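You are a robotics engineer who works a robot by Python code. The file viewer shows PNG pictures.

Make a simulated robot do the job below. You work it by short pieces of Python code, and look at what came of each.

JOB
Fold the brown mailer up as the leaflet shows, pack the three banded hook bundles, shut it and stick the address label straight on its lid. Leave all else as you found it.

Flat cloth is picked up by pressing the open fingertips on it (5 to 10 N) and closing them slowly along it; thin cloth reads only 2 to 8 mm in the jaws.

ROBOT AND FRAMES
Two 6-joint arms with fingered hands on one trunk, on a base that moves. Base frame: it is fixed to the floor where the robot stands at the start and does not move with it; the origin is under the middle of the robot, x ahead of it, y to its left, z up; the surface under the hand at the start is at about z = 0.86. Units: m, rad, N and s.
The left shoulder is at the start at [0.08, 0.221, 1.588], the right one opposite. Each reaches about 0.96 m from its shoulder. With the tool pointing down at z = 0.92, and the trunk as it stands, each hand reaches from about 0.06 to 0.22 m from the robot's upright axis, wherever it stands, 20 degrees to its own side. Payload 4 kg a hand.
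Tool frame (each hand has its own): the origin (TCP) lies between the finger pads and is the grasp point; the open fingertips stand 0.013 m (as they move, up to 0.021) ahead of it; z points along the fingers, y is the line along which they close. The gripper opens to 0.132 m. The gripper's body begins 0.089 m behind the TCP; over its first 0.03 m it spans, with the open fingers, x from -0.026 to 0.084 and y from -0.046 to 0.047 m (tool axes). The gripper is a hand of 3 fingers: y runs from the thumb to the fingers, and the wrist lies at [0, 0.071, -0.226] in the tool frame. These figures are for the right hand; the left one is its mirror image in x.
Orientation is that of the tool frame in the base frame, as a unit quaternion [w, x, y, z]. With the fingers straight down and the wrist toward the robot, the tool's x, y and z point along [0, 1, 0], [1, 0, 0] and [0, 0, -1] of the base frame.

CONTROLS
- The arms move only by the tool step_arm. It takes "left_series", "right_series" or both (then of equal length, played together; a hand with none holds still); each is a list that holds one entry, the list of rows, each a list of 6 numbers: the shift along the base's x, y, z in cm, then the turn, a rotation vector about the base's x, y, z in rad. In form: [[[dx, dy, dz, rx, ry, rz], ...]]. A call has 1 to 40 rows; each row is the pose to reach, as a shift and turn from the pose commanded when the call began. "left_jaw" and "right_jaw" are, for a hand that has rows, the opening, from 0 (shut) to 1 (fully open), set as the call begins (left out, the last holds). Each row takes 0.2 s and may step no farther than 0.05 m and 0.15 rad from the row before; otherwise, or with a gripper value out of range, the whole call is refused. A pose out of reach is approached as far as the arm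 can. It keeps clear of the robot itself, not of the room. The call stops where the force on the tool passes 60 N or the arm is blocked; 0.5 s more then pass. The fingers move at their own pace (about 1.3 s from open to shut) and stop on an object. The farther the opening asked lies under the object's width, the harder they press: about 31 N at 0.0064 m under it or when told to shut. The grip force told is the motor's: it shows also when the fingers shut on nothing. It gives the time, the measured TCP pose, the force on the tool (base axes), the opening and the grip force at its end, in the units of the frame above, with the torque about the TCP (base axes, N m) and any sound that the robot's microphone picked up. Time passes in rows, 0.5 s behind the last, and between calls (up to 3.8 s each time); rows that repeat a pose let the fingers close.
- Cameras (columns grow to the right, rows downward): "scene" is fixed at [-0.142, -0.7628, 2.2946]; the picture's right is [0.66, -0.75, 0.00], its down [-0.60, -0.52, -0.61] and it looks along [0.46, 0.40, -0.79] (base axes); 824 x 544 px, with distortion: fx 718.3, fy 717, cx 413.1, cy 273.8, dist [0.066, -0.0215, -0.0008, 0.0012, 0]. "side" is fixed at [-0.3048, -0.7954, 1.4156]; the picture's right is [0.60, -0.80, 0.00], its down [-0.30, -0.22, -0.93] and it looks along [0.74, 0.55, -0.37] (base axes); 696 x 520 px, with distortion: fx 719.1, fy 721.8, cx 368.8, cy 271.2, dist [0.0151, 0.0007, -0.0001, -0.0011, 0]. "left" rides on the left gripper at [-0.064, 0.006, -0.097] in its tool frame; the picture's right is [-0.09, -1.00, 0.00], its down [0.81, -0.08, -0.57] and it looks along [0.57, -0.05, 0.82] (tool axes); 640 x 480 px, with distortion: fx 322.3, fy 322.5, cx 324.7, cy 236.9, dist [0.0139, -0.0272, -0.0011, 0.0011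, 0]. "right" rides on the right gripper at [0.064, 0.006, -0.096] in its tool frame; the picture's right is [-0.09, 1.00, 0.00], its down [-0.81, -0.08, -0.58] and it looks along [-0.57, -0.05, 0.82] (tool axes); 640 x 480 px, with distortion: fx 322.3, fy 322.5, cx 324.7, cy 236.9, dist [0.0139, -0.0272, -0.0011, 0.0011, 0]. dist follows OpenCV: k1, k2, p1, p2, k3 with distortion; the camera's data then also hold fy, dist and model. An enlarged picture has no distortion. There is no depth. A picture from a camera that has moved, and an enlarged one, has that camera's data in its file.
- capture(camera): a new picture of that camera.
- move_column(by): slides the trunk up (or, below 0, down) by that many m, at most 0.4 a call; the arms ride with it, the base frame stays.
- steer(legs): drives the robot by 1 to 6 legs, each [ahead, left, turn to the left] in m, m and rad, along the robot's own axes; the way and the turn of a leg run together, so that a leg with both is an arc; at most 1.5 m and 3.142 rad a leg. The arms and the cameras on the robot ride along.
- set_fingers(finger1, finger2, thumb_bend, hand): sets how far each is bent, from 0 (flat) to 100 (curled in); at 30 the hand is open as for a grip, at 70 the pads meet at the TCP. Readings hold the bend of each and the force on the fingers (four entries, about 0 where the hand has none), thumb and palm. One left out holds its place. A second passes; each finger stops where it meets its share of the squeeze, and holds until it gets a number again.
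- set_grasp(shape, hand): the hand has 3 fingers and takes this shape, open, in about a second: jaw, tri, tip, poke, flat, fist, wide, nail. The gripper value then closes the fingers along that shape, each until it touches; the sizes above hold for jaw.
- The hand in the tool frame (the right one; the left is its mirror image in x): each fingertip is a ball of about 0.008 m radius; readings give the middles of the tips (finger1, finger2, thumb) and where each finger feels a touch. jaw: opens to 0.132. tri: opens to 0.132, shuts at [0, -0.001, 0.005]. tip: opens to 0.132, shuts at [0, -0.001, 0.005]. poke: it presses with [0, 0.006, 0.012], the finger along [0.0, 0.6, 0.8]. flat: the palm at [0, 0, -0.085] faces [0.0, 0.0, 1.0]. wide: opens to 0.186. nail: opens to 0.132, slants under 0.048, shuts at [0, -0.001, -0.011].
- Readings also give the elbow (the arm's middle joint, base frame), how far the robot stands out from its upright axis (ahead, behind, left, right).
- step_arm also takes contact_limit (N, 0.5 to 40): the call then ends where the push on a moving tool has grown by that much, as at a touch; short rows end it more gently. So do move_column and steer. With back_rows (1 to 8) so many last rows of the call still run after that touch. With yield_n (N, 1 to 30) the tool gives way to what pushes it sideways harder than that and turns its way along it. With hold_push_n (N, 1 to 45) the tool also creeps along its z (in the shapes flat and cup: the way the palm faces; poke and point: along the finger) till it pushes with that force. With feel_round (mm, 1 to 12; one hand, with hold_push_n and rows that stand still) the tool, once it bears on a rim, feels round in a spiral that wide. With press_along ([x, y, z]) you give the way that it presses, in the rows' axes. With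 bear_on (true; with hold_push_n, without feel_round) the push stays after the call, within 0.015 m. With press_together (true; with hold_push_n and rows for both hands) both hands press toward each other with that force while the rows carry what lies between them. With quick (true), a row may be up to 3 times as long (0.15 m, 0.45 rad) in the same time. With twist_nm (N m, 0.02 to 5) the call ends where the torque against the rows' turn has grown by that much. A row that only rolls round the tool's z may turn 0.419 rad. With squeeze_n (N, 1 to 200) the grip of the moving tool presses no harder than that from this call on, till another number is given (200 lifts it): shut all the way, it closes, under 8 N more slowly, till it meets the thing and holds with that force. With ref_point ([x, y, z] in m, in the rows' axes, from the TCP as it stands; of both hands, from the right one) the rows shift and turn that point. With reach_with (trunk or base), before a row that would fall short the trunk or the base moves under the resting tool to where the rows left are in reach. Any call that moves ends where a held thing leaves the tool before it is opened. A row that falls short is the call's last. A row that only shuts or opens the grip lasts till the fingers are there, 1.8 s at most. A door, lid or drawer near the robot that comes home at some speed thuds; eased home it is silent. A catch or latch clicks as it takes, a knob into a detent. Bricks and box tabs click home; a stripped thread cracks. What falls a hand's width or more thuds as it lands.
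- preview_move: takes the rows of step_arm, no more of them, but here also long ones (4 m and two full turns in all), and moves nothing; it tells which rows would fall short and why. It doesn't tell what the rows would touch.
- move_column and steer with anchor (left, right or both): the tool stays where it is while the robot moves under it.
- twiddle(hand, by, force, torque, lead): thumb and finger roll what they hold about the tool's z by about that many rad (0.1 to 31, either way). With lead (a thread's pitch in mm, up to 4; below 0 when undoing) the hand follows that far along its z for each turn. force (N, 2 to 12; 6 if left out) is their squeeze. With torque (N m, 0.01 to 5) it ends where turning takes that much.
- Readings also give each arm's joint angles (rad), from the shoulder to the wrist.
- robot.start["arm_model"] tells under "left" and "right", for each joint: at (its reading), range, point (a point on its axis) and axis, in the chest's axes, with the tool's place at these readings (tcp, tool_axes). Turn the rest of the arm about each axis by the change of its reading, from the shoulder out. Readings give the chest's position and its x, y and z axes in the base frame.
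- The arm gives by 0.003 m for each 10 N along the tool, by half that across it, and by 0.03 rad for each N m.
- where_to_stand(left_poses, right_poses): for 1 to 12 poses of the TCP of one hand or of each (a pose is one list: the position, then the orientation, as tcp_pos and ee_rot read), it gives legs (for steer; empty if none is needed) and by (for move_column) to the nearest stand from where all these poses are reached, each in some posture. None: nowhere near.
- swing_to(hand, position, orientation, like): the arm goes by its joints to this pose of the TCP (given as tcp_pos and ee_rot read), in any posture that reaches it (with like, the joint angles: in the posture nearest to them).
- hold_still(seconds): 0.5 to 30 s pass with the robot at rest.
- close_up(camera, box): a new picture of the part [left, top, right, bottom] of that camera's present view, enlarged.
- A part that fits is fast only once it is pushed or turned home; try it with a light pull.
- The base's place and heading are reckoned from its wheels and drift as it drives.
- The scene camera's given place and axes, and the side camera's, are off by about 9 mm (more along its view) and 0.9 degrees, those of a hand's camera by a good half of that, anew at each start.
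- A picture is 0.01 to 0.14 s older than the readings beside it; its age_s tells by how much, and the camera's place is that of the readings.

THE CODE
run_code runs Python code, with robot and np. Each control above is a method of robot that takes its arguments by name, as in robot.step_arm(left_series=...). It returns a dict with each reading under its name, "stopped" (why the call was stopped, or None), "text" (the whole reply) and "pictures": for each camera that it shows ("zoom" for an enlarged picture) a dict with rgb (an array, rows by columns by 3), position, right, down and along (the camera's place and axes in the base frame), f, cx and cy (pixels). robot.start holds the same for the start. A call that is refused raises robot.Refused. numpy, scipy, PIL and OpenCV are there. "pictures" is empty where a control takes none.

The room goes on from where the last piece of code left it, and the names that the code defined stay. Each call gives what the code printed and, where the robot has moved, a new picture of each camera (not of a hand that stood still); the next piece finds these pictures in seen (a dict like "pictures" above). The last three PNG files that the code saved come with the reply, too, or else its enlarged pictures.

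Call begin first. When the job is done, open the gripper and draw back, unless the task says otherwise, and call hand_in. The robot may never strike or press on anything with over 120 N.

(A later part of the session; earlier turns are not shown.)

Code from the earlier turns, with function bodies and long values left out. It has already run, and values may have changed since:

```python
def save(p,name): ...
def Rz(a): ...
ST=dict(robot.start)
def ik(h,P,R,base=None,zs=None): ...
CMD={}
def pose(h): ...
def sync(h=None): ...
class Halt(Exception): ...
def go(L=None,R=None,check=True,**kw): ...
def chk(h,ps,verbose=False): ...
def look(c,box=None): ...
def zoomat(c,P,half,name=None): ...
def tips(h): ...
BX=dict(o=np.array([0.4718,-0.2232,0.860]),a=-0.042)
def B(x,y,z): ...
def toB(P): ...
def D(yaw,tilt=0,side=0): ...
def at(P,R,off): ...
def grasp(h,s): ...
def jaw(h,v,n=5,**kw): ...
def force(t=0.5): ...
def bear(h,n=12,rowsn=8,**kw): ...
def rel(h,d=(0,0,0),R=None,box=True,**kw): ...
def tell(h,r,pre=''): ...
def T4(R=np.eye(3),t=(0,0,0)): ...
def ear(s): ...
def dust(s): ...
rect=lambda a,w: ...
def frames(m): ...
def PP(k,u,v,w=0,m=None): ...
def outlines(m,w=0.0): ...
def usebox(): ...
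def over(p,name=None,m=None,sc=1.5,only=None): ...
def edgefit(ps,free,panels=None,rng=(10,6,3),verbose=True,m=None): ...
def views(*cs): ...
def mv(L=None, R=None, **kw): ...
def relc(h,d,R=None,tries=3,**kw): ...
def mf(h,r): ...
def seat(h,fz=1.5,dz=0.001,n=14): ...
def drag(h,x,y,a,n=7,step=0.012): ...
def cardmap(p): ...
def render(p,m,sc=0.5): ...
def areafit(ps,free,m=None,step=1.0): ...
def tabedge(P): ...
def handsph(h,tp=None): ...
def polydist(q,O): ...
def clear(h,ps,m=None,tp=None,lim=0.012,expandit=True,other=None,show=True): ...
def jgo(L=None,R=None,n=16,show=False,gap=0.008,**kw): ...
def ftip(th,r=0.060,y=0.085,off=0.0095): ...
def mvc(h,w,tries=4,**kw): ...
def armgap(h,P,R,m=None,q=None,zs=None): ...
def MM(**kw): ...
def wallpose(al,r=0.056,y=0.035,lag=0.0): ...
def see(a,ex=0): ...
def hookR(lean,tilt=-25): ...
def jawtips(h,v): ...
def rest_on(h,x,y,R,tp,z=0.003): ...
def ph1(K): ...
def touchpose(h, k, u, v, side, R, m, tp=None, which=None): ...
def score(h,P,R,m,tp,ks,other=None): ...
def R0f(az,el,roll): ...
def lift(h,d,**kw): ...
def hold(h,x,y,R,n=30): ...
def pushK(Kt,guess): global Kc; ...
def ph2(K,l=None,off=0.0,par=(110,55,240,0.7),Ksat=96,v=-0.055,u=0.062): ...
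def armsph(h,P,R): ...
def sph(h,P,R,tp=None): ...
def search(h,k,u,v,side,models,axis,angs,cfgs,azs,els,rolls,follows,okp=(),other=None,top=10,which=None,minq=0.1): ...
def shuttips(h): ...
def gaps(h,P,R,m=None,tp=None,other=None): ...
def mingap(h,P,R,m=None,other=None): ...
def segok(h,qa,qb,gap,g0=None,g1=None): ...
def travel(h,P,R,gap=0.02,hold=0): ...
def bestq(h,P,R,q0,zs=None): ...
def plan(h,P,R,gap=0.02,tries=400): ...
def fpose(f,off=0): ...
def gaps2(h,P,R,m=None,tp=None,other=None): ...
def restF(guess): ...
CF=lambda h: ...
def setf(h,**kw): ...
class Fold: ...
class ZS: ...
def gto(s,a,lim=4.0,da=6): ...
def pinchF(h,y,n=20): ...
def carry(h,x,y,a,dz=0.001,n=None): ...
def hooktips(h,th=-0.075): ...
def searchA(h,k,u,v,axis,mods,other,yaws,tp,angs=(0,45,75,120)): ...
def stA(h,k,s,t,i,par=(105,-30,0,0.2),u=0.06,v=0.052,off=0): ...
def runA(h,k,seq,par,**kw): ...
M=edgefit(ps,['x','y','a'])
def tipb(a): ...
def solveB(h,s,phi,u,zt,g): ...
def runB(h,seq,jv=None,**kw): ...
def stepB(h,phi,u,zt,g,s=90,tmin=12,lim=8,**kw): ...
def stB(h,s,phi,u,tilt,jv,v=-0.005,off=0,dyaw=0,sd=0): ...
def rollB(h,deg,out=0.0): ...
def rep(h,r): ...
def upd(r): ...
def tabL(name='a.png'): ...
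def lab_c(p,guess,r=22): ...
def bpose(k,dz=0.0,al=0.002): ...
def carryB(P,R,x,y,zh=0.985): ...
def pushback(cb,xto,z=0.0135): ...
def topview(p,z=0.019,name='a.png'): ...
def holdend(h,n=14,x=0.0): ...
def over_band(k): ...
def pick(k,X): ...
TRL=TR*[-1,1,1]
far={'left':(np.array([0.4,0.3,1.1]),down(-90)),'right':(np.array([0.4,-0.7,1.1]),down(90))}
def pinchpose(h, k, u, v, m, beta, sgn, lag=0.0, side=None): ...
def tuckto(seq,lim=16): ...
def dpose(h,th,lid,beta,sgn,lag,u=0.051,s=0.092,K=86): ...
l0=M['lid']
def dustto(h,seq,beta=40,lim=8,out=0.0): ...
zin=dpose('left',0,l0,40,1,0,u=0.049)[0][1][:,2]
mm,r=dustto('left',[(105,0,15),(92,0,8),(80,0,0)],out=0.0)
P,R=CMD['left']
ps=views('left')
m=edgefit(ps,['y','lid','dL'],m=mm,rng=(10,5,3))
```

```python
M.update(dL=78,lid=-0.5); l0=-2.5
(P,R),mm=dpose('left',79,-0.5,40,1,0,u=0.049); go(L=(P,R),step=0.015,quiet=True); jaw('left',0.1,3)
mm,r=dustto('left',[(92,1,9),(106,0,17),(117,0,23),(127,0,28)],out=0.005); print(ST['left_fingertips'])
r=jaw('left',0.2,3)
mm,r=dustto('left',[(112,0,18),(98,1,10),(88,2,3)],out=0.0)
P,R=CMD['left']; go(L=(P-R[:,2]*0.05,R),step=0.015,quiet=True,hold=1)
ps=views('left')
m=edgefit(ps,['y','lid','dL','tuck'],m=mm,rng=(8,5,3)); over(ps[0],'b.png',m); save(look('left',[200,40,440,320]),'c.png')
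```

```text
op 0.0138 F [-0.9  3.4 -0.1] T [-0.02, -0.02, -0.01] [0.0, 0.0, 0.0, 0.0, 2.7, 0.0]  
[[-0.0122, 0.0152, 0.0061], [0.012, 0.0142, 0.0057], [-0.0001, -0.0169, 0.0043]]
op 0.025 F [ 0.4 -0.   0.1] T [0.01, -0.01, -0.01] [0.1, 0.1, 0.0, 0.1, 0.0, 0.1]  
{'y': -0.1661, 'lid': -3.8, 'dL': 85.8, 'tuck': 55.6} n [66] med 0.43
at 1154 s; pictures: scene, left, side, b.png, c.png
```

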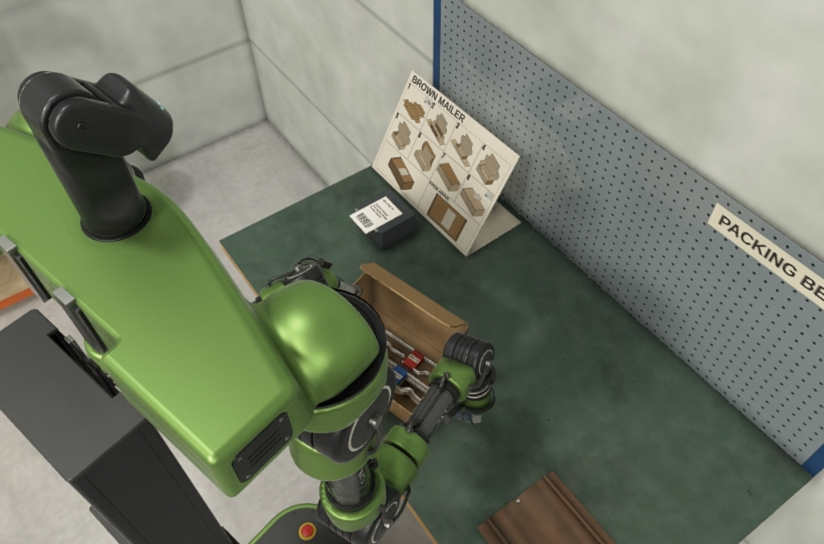

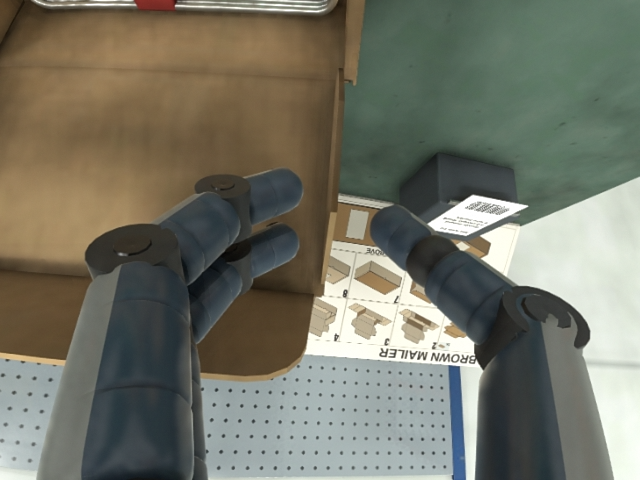

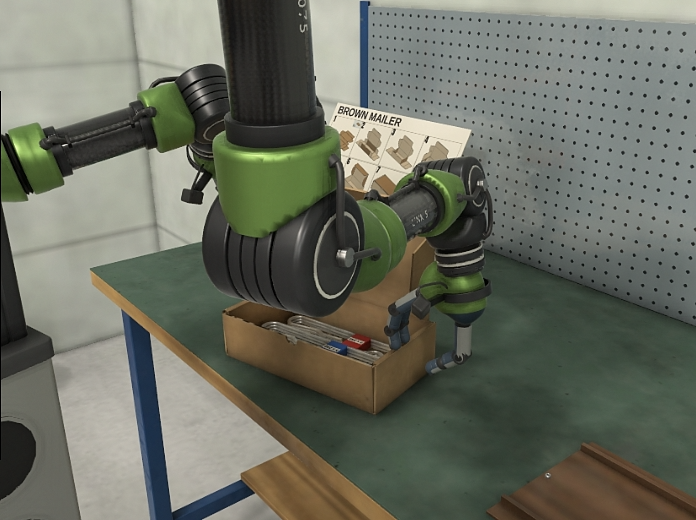

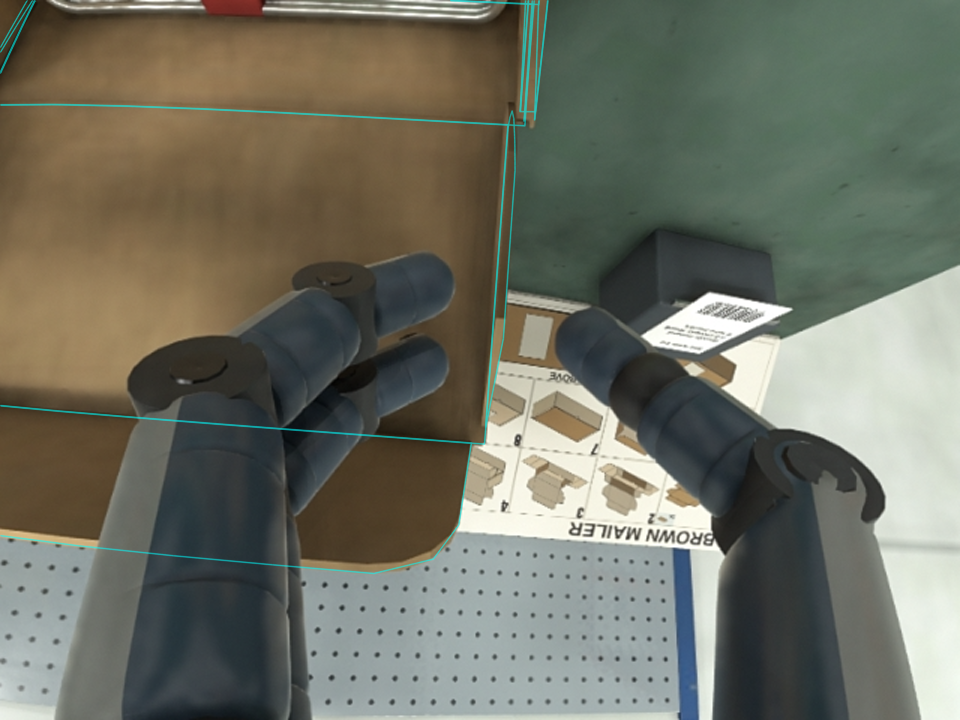

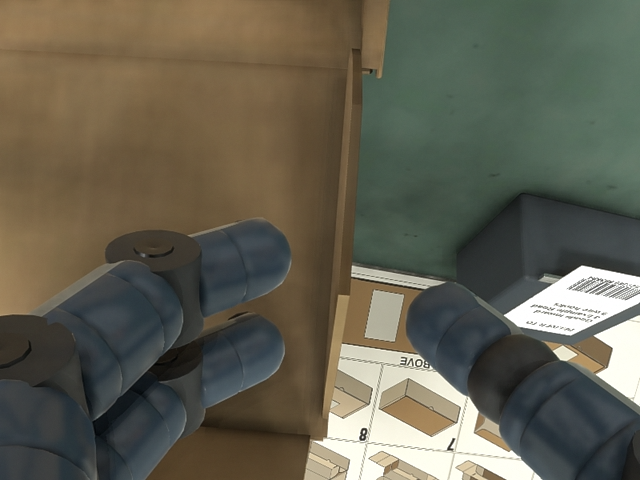

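```python
M.update(dL=87,dR=88,lid=-2,tuck=56,y=-0.167)
def LM(lam,th,K=86): return MM(K=K,lid=180-lam-K,tuck=th)
def cpose(lam,th,tilt=None,jv=None,s=0.118,u=0.048,y=0.06,K=86,toff=0.0,foff=0.0):
    mm=LM(lam,th,K); T=PP('lid',s,y,-0.0095-toff,mm)
    if tilt is None:
        Fp=PP('tuck',u,y,-0.0095-foff,mm); d=Rz(-BX['a'])@(Fp-T); L=np.hypot(d[0],d[2])
        tilt=np.degrees(np.arctan2(d[2],-d[0]))+np.degrees(0.001/L); jv=(L-0.017)/0.132
    R=D(180,tilt); tp=jawtips('right',jv)
    return at(T,R,tp[2]),mm,tp,(tilt,jv)
for a in [dict(lam=96,th=56,tilt=5,jv=0.9,s=0.128),dict(lam=80,th=56,tilt=0,jv=0.9,s=0.128),dict(lam=60,th=56,tilt=0,jv=0.9,s=0.124),dict(lam=45,th=56,tilt=-3,jv=0.9),dict(lam=34,th=56),dict(lam=32,th=75),dict(lam=30,th=98),dict(lam=21,th=97),dict(lam=15,th=94,tilt=-20,jv=0.7),dict(lam=0,th=87,tilt=-5,jv=0.7)]:
    (P,R),mm,tp,(tl,jv)=cpose(**a); g=gaps('right',P,R,mm,tp,far['left']); s=[t for t in ik('right',P,R) if t[1][4]<0]
    print(a['lam'],a['th'],'tilt %.0f jv %.2f'%(tl,jv),toB(P).round(3),{k:(round(d*1e3),str(n)) for k,(d,n) in g.items() if d<0.012},round(s[0][0],2) if s else None,s[0][1].round(1) if s else None,'tip',toB(PP('tuck',0.07,0,0,mm)).round(4))
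oth=cpose(30,98)[0]
rl=search('left','K',0.014,0.112,-1,[LM(30,98),LM(0,87)],(0,-1,0),[0,0],{'rod':TRL,'shut':jawtips('left',0),'half':jawtips('left',0.3)},(-120,-105,-90,-75),(25,40,55,70),range(0,360,45),(0,),other=oth,top=12)
```

```text
96 56 tilt 5 jv 0.90 [0.037 0.061 0.213] {'lid': (-4, 'th_m'), 'tuck': (-3, 'th_m')} 0.54 [-0.7  0.2  1.7 -0.4 -1.4 -2.5] tip [0.0436 0.001  0.2705]
80 56 tilt 0 jv 0.90 [0.    0.061 0.208] {'lid': (0, 'th_d'), 'tuck': (1, 'th_m')} 0.61 [-0.8  0.1  1.8 -0.5 -1.4 -2.4] tip [-0.0084  0.001   0.2525]
60 56 tilt 0 jv 0.90 [-0.041  0.061  0.192] {'lid': (0, 'th_d'), 'tuck': (10, 'th_m')} 0.61 [-0.9  0.   1.8 -0.5 -1.4 -2.3] tip [-0.0633  0.001   0.2111]
45 56 tilt -3 jv 0.90 [-0.064  0.061  0.167] {'lid': (0, 'th_d')} 0.67 [-1.  -0.   1.8 -0.6 -1.3 -2.2] tip [-0.0932  0.001   0.169 ]
34 56 tilt 1 jv 0.48 [-0.051  0.061  0.155] {'lid': (0, 'th_d'), 'tuck': (0, 'f2_d')} 0.67 [-0.9  0.   1.7 -0.5 -1.3 -2.2] tip [-0.1077  0.001   0.134 ]
32 75 tilt -12 jv 0.44 [-0.052  0.061  0.143] {'lid': (0, 'th_d'), 'tuck': (0, 'f2_d')} 0.8 [-1.  -0.1  1.7 -0.8 -1.2 -2. ] tip [-0.0968  0.001   0.1081]
30 98 tilt -28 jv 0.39 [-0.048  0.061  0.131] {'lid': (0, 'th_d'), 'tuck': (0, 'f2_d')} 0.71 [-1.2 -0.1  1.6 -1.2 -1.1 -1.7] tip [-0.0746  0.001   0.0864]
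21 97 tilt -37 jv 0.39 [-0.055  0.061  0.11 ] {'F': (1, 'f1_d'), 'lid': (1, 'th_d'), 'tuck': (0, 'f2_d')} 0.63 [-1.2 -0.1  1.5 -1.4 -1.2 -1.5] tip [-0.0754  0.001   0.0622]
15 94 tilt -20 jv 0.70 [-0.083  0.061  0.101] {'lid': (0, 'th_d')} 0.68 [-1.2 -0.1  1.6 -1.  -1.2 -1.7] tip [-0.0767  0.001   0.0464]
0 87 tilt -5 jv 0.70 [-0.092  0.061  0.085] {'lid': (0, 'th_d')} 0.8 [-1.1 -0.1  1.6 -0.7 -1.2 -1.9] tip [-0.0721  0.001   0.0064]
6 found in 2 s
  gap 2 ik 0.30 dq 3.3 ('rod', -120, 70, 315, 0) [2, 2] K:th_m
  gap 1 ik 0.42 dq 3.3 ('shut', -120, 70, 315, 0) [0, 0] table:th_d
  gap 2 ik 0.17 dq 3.8 ('rod', -105, 70, 315, 0) [2, 2] K:th_m
  gap 2 ik 0.23 dq 4.2 ('rod', -90, 55, 315, 0) [2, 2] K:th_m
  gap 2 ik 0.10 dq 4.3 ('rod', -90, 70, 315, 0) [2, 2] K:th_m
  gap 1 ik 0.17 dq 4.5 ('rod', -75, 70, 315, 0) [2, 2] K:th_m
at 1154 s; pictures: none, as the robot has not moved
```

```python
P,R=CMD['left']; go(L=(P+np.array([-0.04,0.08,0.01]),R),step=0.025,quiet=True)
travel('left',B(0.0,0.27,0.13),D(-100,35),gap=0.02); jaw('left',0.8,3)
lift('right',[0,0,0.03],step=0.01); relc('right',[-0.02,-0.04,0.04],step=0.03)
jaw('right',0.9,4)
ps=views('side','scene','left')
m=edgefit(ps,['x','y','a','lid','tuck'],rng=(6,4,3)); over(ps[0],'a.png',m); over(ps[2],'b.png',m)
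```

```text
{'x': 0.4401, 'y': -0.1655, 'a': 1.5, 'lid': 1.3, 'tuck': 53.9} n [156, 94, 160] med 0.71
at 1164 s; pictures: scene, right, left, side, a.png, b.png
```

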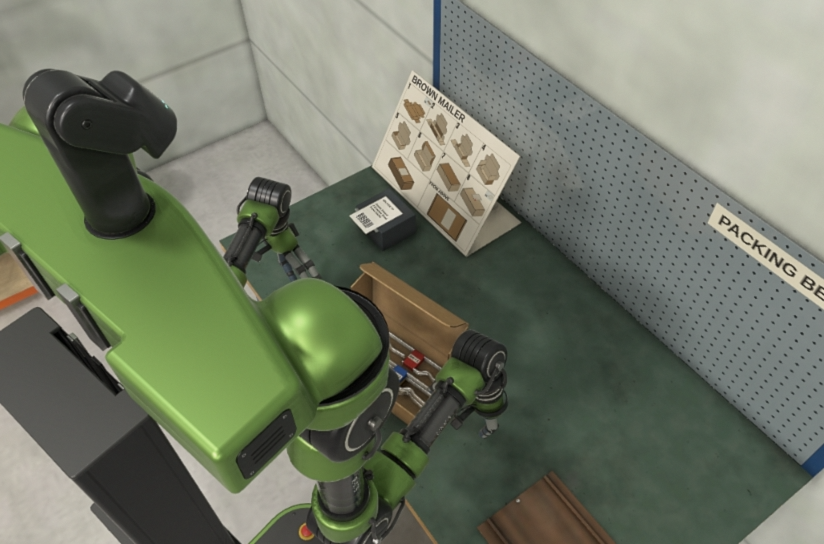

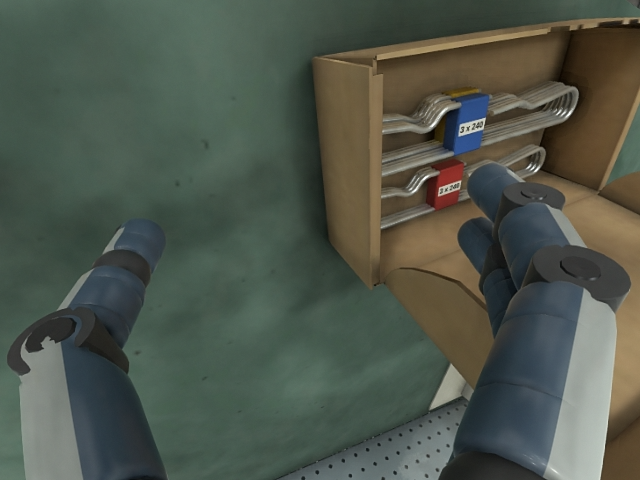

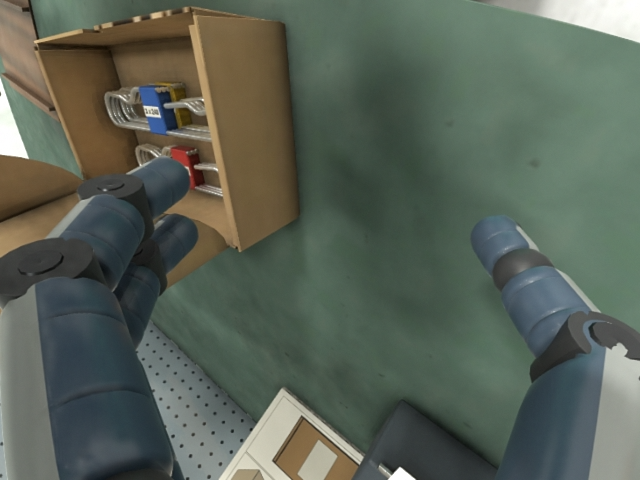

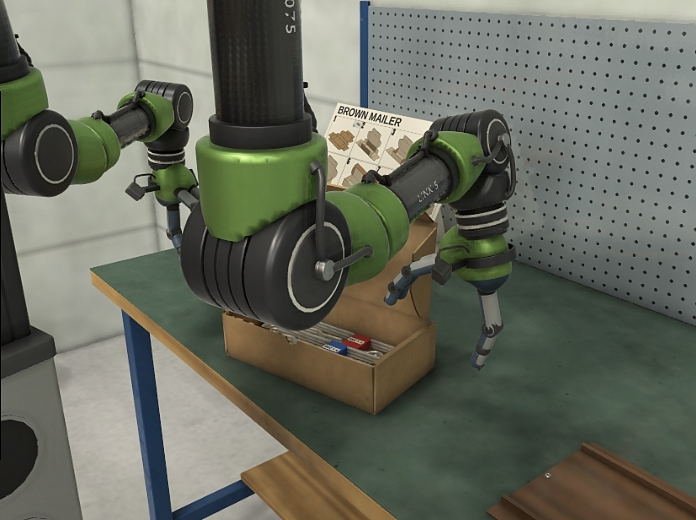

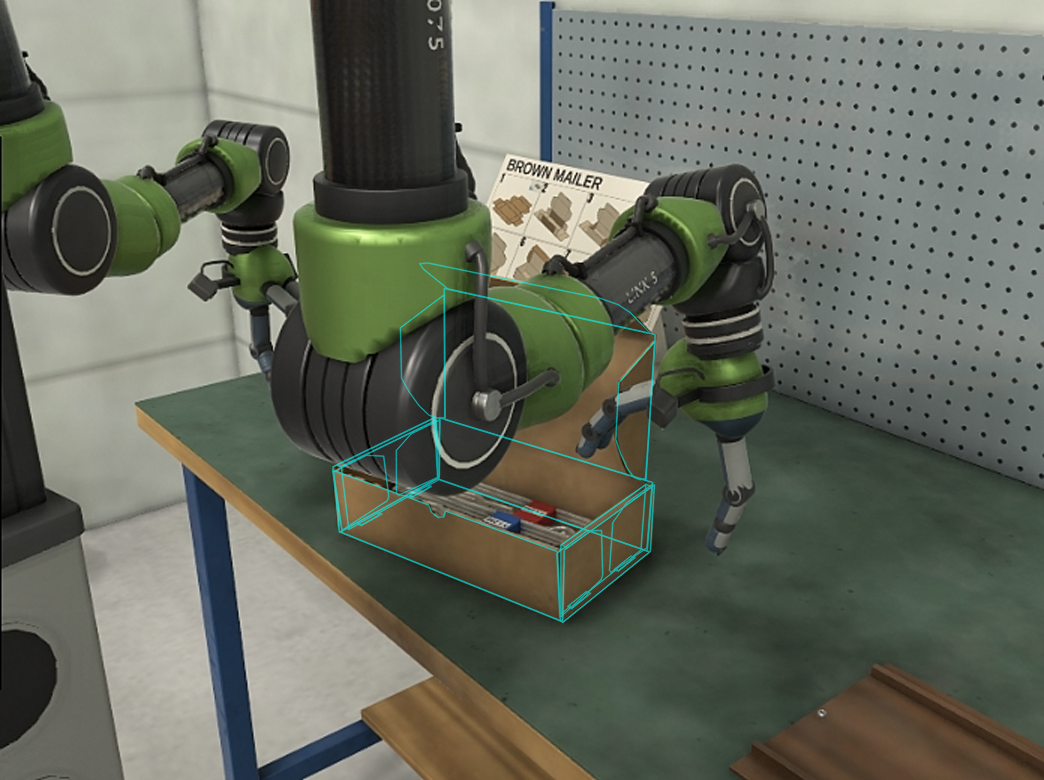

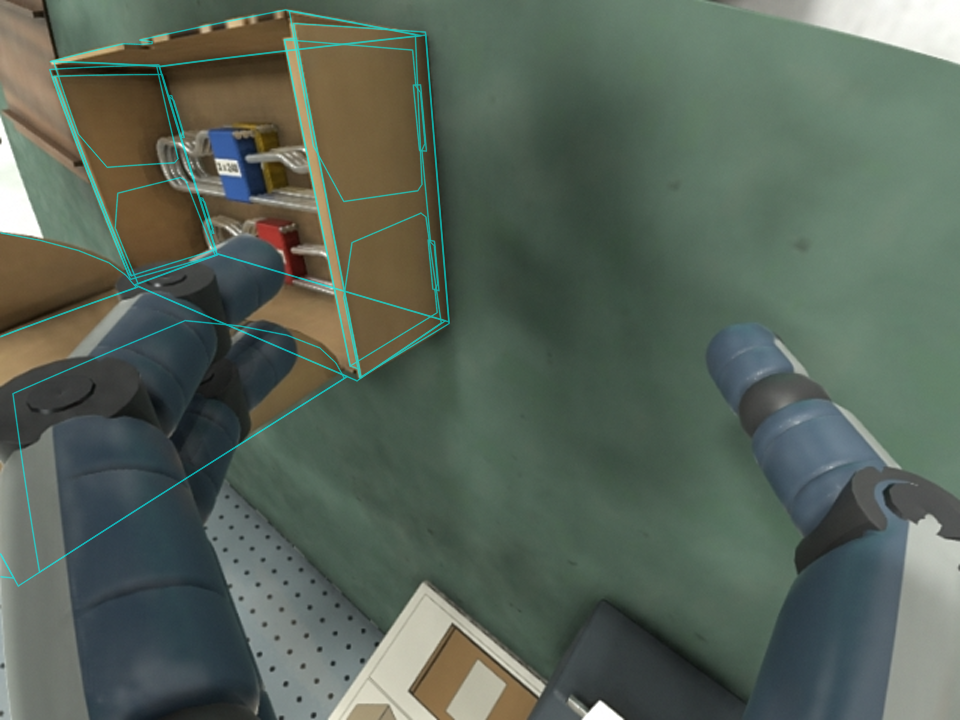

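```python
M.update(x=0.439,y=-0.167,a=1.5,lid=0.5,tuck=55); usebox()
YC=0.055
(P,R),mm,tp,_=cpose(93.5,55,tilt=14,jv=0.9,s=0.135,y=YC,toff=0.012)
print({k:(round(d*1e3),str(n)) for k,(d,n) in gaps('right',P,R).items() if d<0.02},ik('right',P,R)[:1])
travel('right',P+[0,0,0.07],R,gap=0.012); sync('right')
clear('right',[(P,R)]); go(R=(P,R),step=0.015,quiet=True)
def closeto(seq,lim=5,jv=None,step=0.008,**kw):
    W=[cpose(y=YC,**a) for a in seq]; ws=[x[0] for x in W]
    if not chk('right',ws): raise Halt('ik')
    if jv is not None: kw['right_jaw']=float(jv)
    r=mvc('right',ws,step=step,rstep=0.07,hold=2,contact_limit=lim,**kw); rep('right',r); return W[-1][1],r
mm,r=closeto([dict(lam=93.5,th=55,tilt=14,jv=0.9,s=0.135),dict(lam=85,th=55,tilt=10,jv=0.9,s=0.133),dict(lam=75,th=55,tilt=6,jv=0.9,s=0.131)])
if not r['stopped']: mm,r=closeto([dict(lam=68,th=55,tilt=4,jv=0.9,s=0.129),dict(lam=60,th=55,tilt=2,jv=0.9,s=0.127)],lim=2.5)
zoomat('side',B(0.06,-0.135,0.09),0.06,'a.png'); zoomat('left',B(0.05,0.135,0.085),0.07,'b.png');
```

```text
{'lid': (12, 'th_d'), 'tuck': (13, 'th_m')} [(0.46250001848880484, array([-0.679 ,  0.3407,  1.5739, -0.2678, -1.5446, -2.5371]))]
right gaps: lid 11mm(th_d@6/9), tuck 11mm(th_d@6/9)
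op 0.1179 F [ 1.  -0.2  0.1] T [-0.02, -0.02, -0.02] [0.0, 0.1, 0.0, 0.1, 1.1, 0.1]  
op 0.1179 F [1.3 0.  1.8] T [0.0, -0.11, 0.01] [0.0, 0.0, 0.0, 0.0, 2.3, 0.1]
at 1177 s; pictures: scene, right, side, a.png, b.png
```

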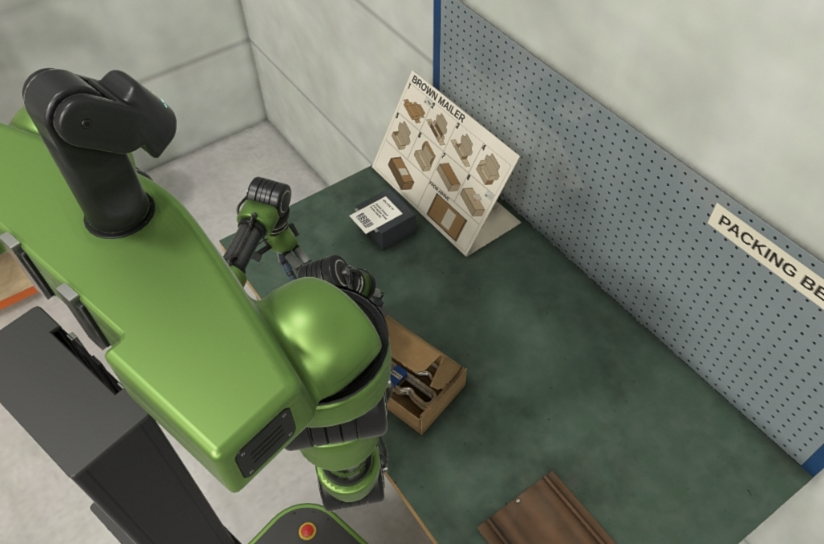

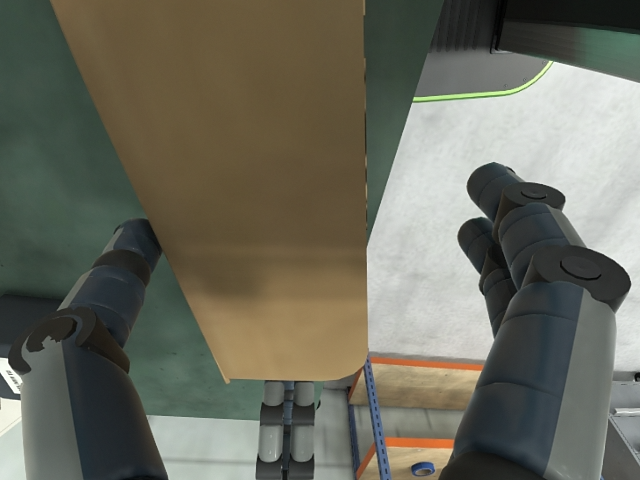

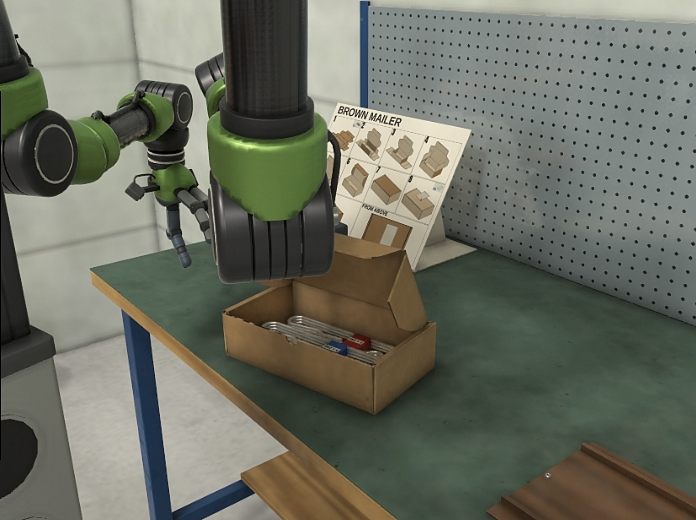

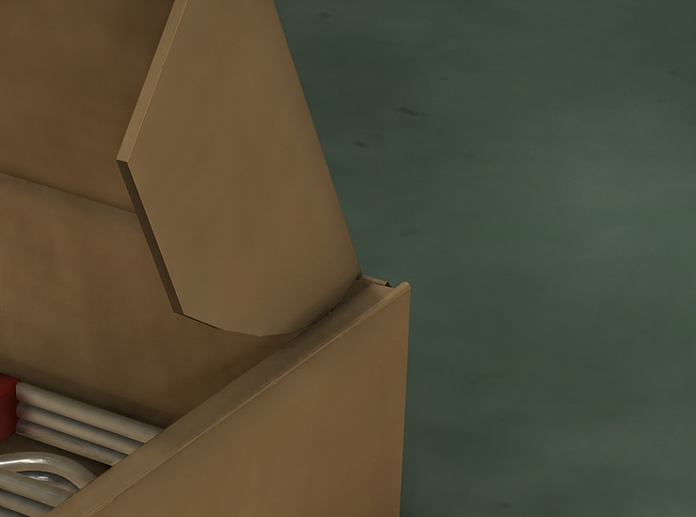

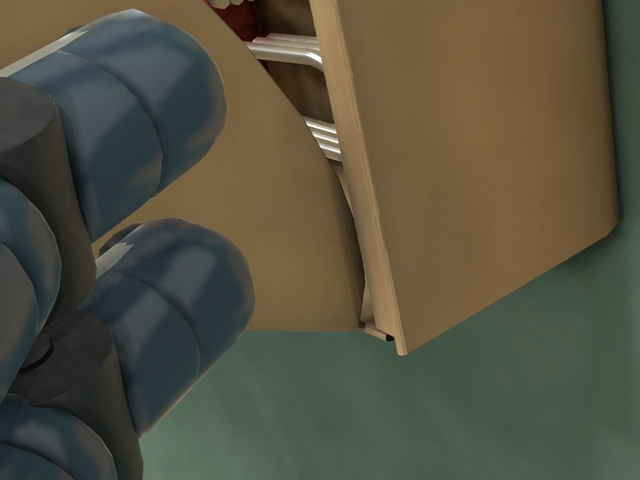

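```python
mm,r=closeto([dict(lam=52,th=55,tilt=1,jv=0.9,s=0.124,K=89),dict(lam=45,th=55,tilt=0,jv=0.9,s=0.121,K=89),dict(lam=38,th=55,tilt=0,jv=0.9,s=0.118,K=89)],lim=2.5)
ps=views('side','scene','left','right')
m=edgefit(ps,['x','y','a','K','lid','tuck'],m=mm,rng=(8,5,3)); over(ps[0],'a.png',m); over(ps[2],'b.png',m); over(ps[3],'c.png',m)
```

```text
op 0.1183 F [ 0.4 -0.1  2.4] T [0.04, -0.22, 0.0] [0.1, 0.0, 0.0, 0.0, 2.8, 0.1]  
{'x': 0.4398, 'y': -0.1702, 'a': 1.5, 'K': 90.4, 'lid': 49.8, 'tuck': 53.0} n [200, 141, 130, 67] med 0.89
at 1180 s; pictures: scene, right, side, a.png, b.png, c.png
```

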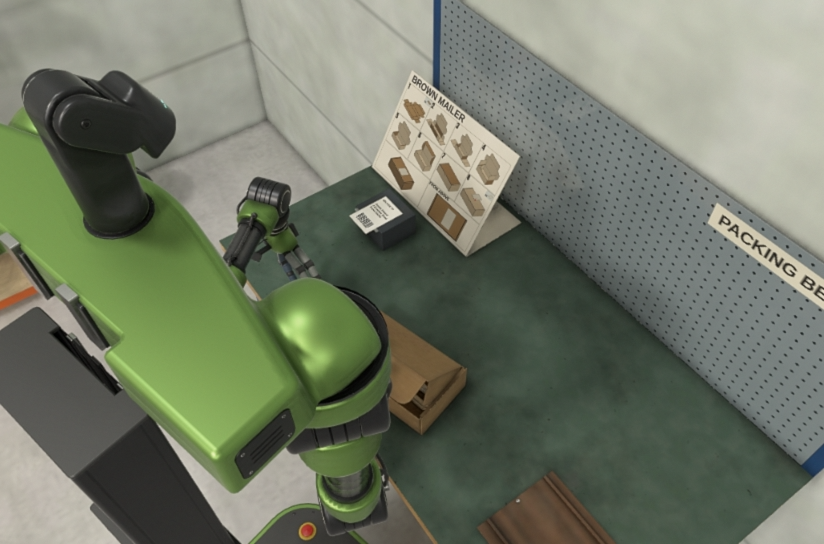

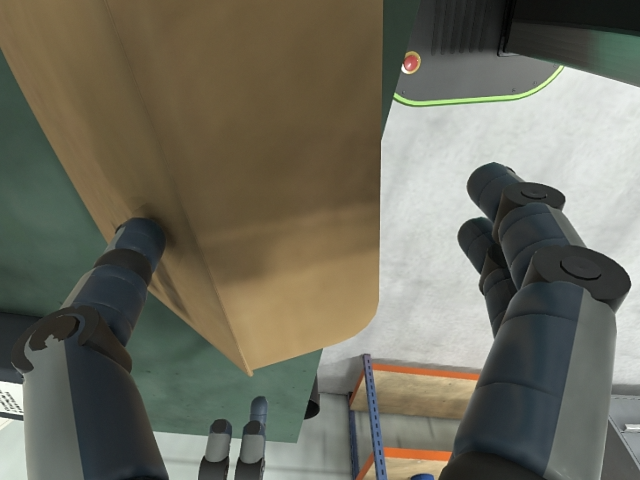

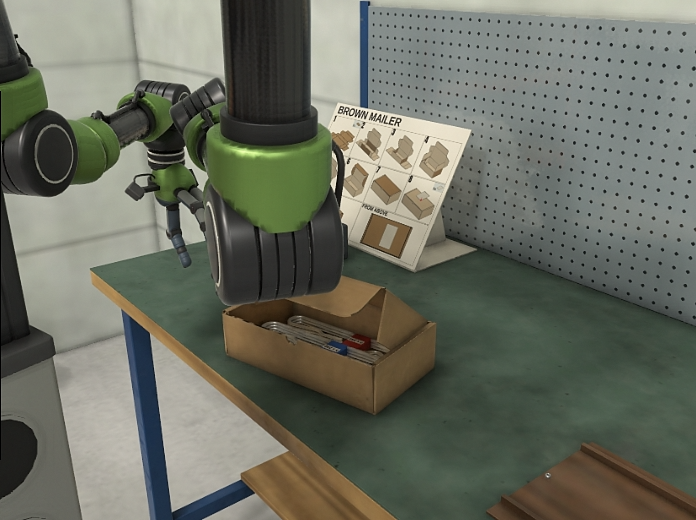

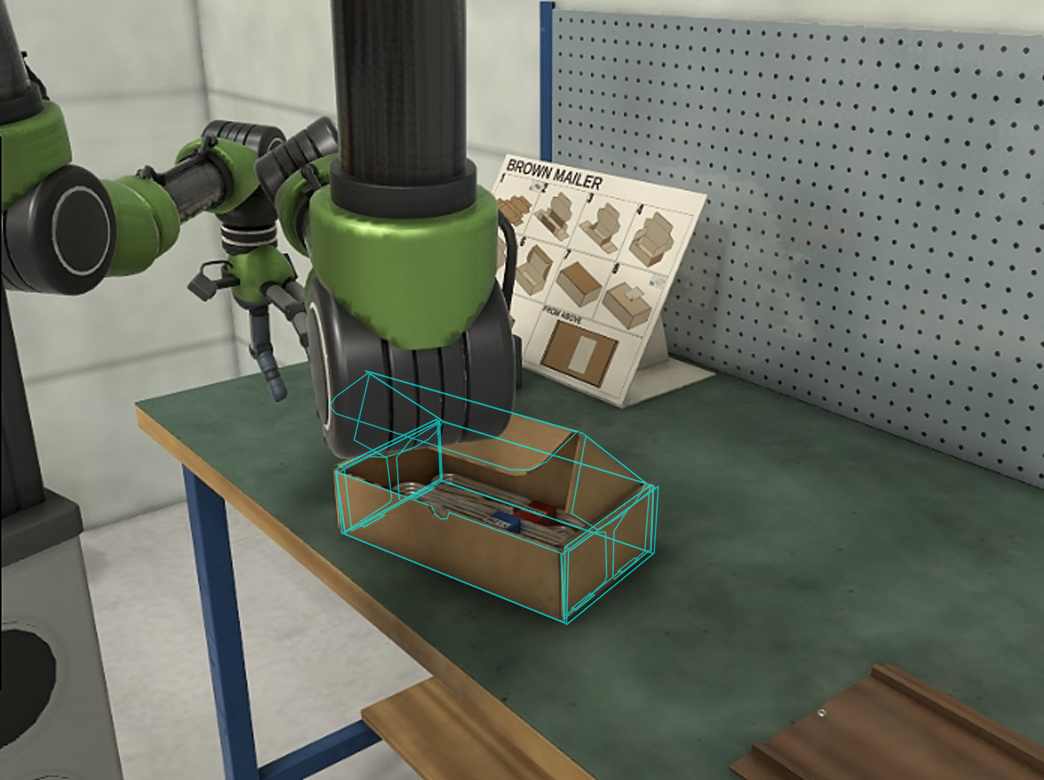

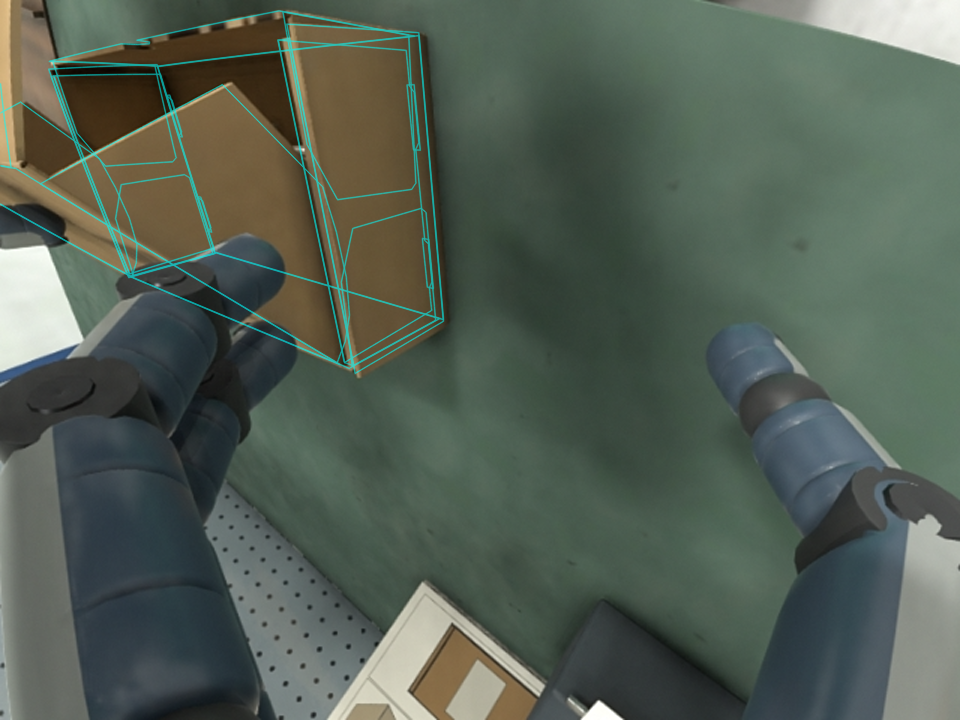

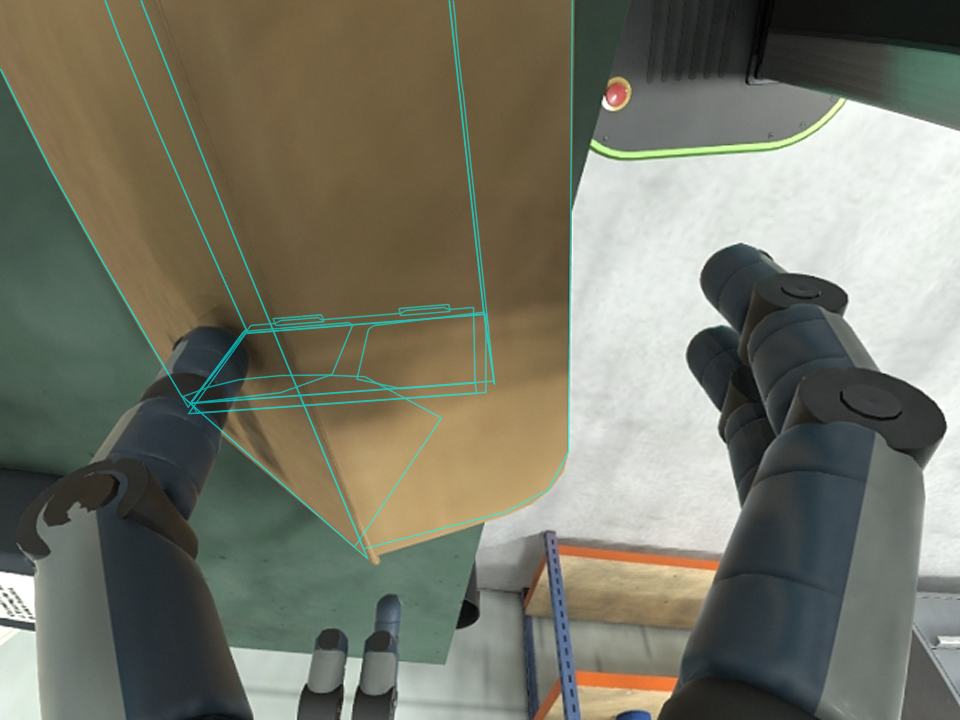

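```python
M.update(K=90,lid=50.5,tuck=54)
tpl=setf('left',finger1=100,finger2=100,thumb_bend=28)
oth=cpose(30,98,y=YC)[0]
rl=search('left','K',0.013,0.108,-1,[MM(),LM(30,98,85)],(0,-1,0),[0,0],{'rod':tpl},(-135,-120,-105,-90),(55,65,75),range(285,350,15),(0,),other=oth,top=8,which=[2])
```

```text
left [[-0.0112, -0.0231, -0.0347], [0.0117, -0.0225, -0.0352], [0.0008, -0.0766, 0.0035]] [95.0, 95.0, 30.0]
10 found in 1 s
  gap 2 ik 0.40 dq 2.7 ('rod', -105, 55, 330, 0) [2, 2] K:th_m
  gap 3 ik 0.22 dq 3.6 ('rod', -120, 65, 315, 0) [2, 2] K:th_m
  gap 1 ik 0.39 dq 3.0 ('rod', -105, 65, 330, 0) [2, 2] K:th_m
  gap 0 ik 0.38 dq 2.9 ('rod', -90, 55, 330, 0) [2, 2] K:th_m
  gap 1 ik 0.31 dq 3.8 ('rod', -120, 75, 315, 0) [2, 2] K:th_m
  gap 0 ik 0.36 dq 3.1 ('rod', -90, 65, 330, 0) [2, 2] K:th_m
  gap 3 ik 0.15 dq 3.8 ('rod', -105, 65, 315, 0) [2, 2] K:th_m
  gap 2 ik 0.22 dq 3.7 ('rod', -90, 55, 315, 0) [2, 2] K:th_m
at 1184 s; pictures: scene, left, side
```

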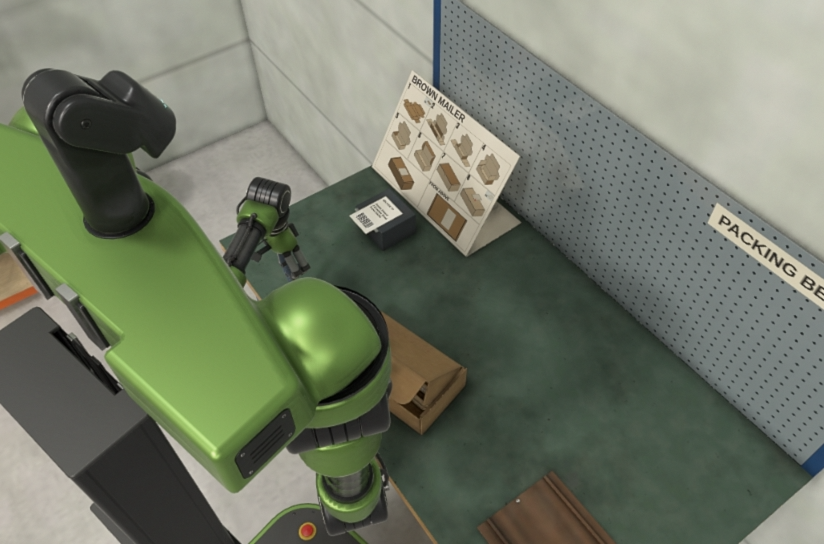

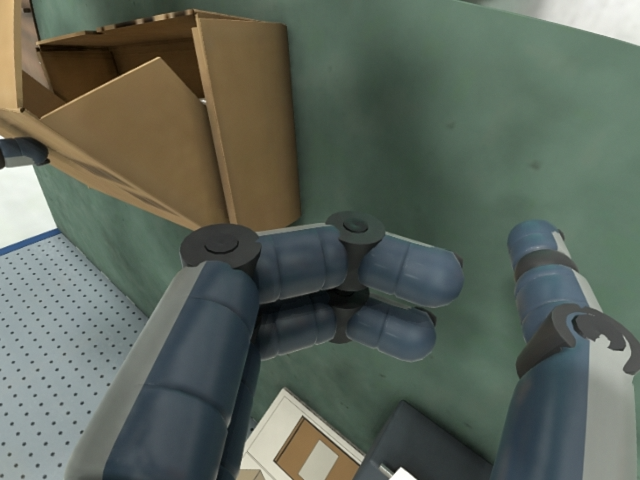

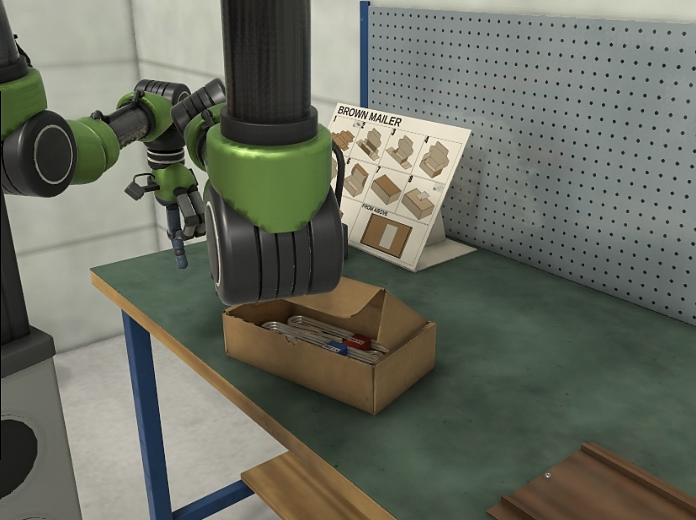

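```python
Rs=Rz(BX['a'])@R0f(-113,58,323)
(Ps,Rs),_=touchpose('left','K',0.014,0.108,-1,Rs,M,None,[2])
bk=Rz(BX['a'])@np.array([1.,0,0])
print(ik('left',Ps,Rs)[:1]); 
for o in (None,oth,cpose(0,87,tilt=-5,jv=0.7,y=YC)[0]): print({k:(round(d*1e3),str(n)) for k,(d,n) in gaps('left',Ps,Rs,other=o).items() if d<0.02 or k=='hand'})
travel('left',Ps+bk*0.015+[0,0,0.012],Rs,gap=0.012); sync('left')
go(L=(Ps+bk*0.008,Rs),step=0.006,quiet=True)
r=go(L=(Ps-bk*0.004,Rs),step=0.002,contact_limit=1.5,quiet=True); rep('left',r); print(toB(tips('left')[2]))
```

```text
[(0.4089939139419916, array([-0.1653,  0.5498,  0.6642, -0.1078, -1.5981, -1.2278]))]
{'base': (8, 'th_d'), 'K': (0, 'th_d'), 'eKL': (20, 'th_m'), 'lid': (13, 'f1_d'), 'table': (8, 'th_d'), 'hand': (-26, 'arm')}
{'base': (8, 'th_d'), 'K': (0, 'th_d'), 'eKL': (20, 'th_m'), 'lid': (13, 'f1_d'), 'table': (8, 'th_d'), 'hand': (26, 'cam')}
{'base': (8, 'th_d'), 'K': (0, 'th_d'), 'eKL': (20, 'th_m'), 'lid': (13, 'f1_d'), 'table': (8, 'th_d'), 'hand': (33, 'arm')}
Traceback (most recent call last):
  File "code188", line 6, in <module>
    travel('left',Ps+bk*0.015+[0,0,0.012],Rs,gap=0.012); sync('left')
    ~~~~~~^^^^^^^^^^^^^^^^^^^^^^^^^^^^^^^^^^^^^^^^^^^^^
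  File "code66", line 43, in travel
    w=plan(h,P,R,gap)
  File "code68", line 10, in plan
    if g1<0.002: raise Halt('goal gap %.3f'%g1)
                 ^^^^^^^^^^^^^^^^^^^^^^^^^^^^^^
Halt: goal gap -0.019
at 1184 s; pictures: none, as the robot has not moved
```

```python
def oths(y): return [cpose(38,55,tilt=0,jv=0.9,y=y,K=89)[0],cpose(34,55,y=y,K=89)[0],cpose(32,75,y=y)[0],cpose(30,98,y=y)[0],cpose(23,97,y=y)[0],cpose(0,87,tilt=-5,jv=0.7,y=y)[0]]
for y in (0.055,0.03):
  res=[]; O=oths(y)
  for az in (-125,-110,-95,-80):
    for el in (25,35,45,55):
      for roll in range(270,400,15):
        Rs=Rz(BX['a'])@R0f(az,el,roll); (Ps,Rs),_=touchpose('left','K',0.015,0.118,-1,Rs,M,None,[2])
        b=bestq('left',Ps,Rs,None)
        if b is None: continue
        d,wh=score('left',Ps,Rs,M,None,('K',),far['right'])
        if d<0.0005: continue
        hg=min(gaps('left',Ps,Rs,other=o)['hand'][0] for o in O)
        res.append((round(hg*1e3),round(d*1e3),round(b[0],2),az,el,roll,wh))
  res.sort(reverse=True); print(y,*res[:8],sep='\n')
```

```text
0.055
(48, 1, 0.18, -80, 35, 315, 'K:th_m')
(37, 6, 0.25, -110, 25, 345, 'K:th_m')
(33, 2, 0.51, -95, 25, 345, 'K:th_m')
(24, 3, 0.4, -95, 35, 330, 'K:th_m')
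(24, 1, 0.36, -80, 45, 315, 'K:th_m')
(21, 1, 0.48, -95, 35, 345, 'K:th_m')
(12, 4, 0.48, -110, 35, 345, 'lid:f1_d')
(8, 1, 0.46, -95, 45, 345, 'K:th_m')
0.03
(72, 1, 0.18, -80, 35, 315, 'K:th_m')
(61, 6, 0.25, -110, 25, 345, 'K:th_m')
(58, 2, 0.51, -95, 25, 345, 'K:th_m')
(49, 3, 0.4, -95, 35, 330, 'K:th_m')
(48, 1, 0.36, -80, 45, 315, 'K:th_m')
(45, 1, 0.48, -95, 35, 345, 'K:th_m')
(36, 4, 0.48, -110, 35, 345, 'lid:f1_d')
(32, 4, 0.43, -125, 35, 345, 'lid:f1_d')
at 1184 s; pictures: none, as the robot has not moved
```

```python
Rs=Rz(BX['a'])@R0f(-104,27,342)
(Ps,Rs),_=touchpose('left','K',0.015,0.116,-1,Rs,M,None,[2])
print(ik('left',Ps,Rs)[:1],{k:(round(d*1e3),str(n)) for k,(d,n) in gaps('left',Ps,Rs).items() if d<0.03 or k=='hand'})
travel('left',Ps+bk*0.015+[0,0,0.012],Rs,gap=0.012); sync('left')
go(L=(Ps+bk*0.008,Rs),step=0.006,quiet=True)
r=go(L=(Ps-bk*0.003,Rs),step=0.002,contact_limit=1.5,quiet=True); rep('left',r); print(toB(tips('left')[2]))
```

```text
[(0.3796691939989434, array([ 0.1167,  0.5185,  0.6297,  0.3255, -1.4957, -1.7821]))] {'base': (9, 'th_d'), 'K': (0, 'th_d'), 'eKL': (7, 'th_m'), 'sL': (8, 'th_m'), 'tL': (16, 'f1_d'), 'iL': (11, 'th_m'), 'lid': (8, 'f1_d'), 'dL': (12, 'f1_d'), 'table': (9, 'th_d'), 'hand': (31, 'arm')}
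op 0.0601 F [-0.3  0.1 -0.5] T [0.01, -0.04, 0.0] [0.0, 0.0, 0.0, 0.0, 0.1, 0.0] stopped in row 6 (left hand): the force on the tool changed  
[0.0854 0.1173 0.0148]
at 1190 s; pictures: scene, left, side
```

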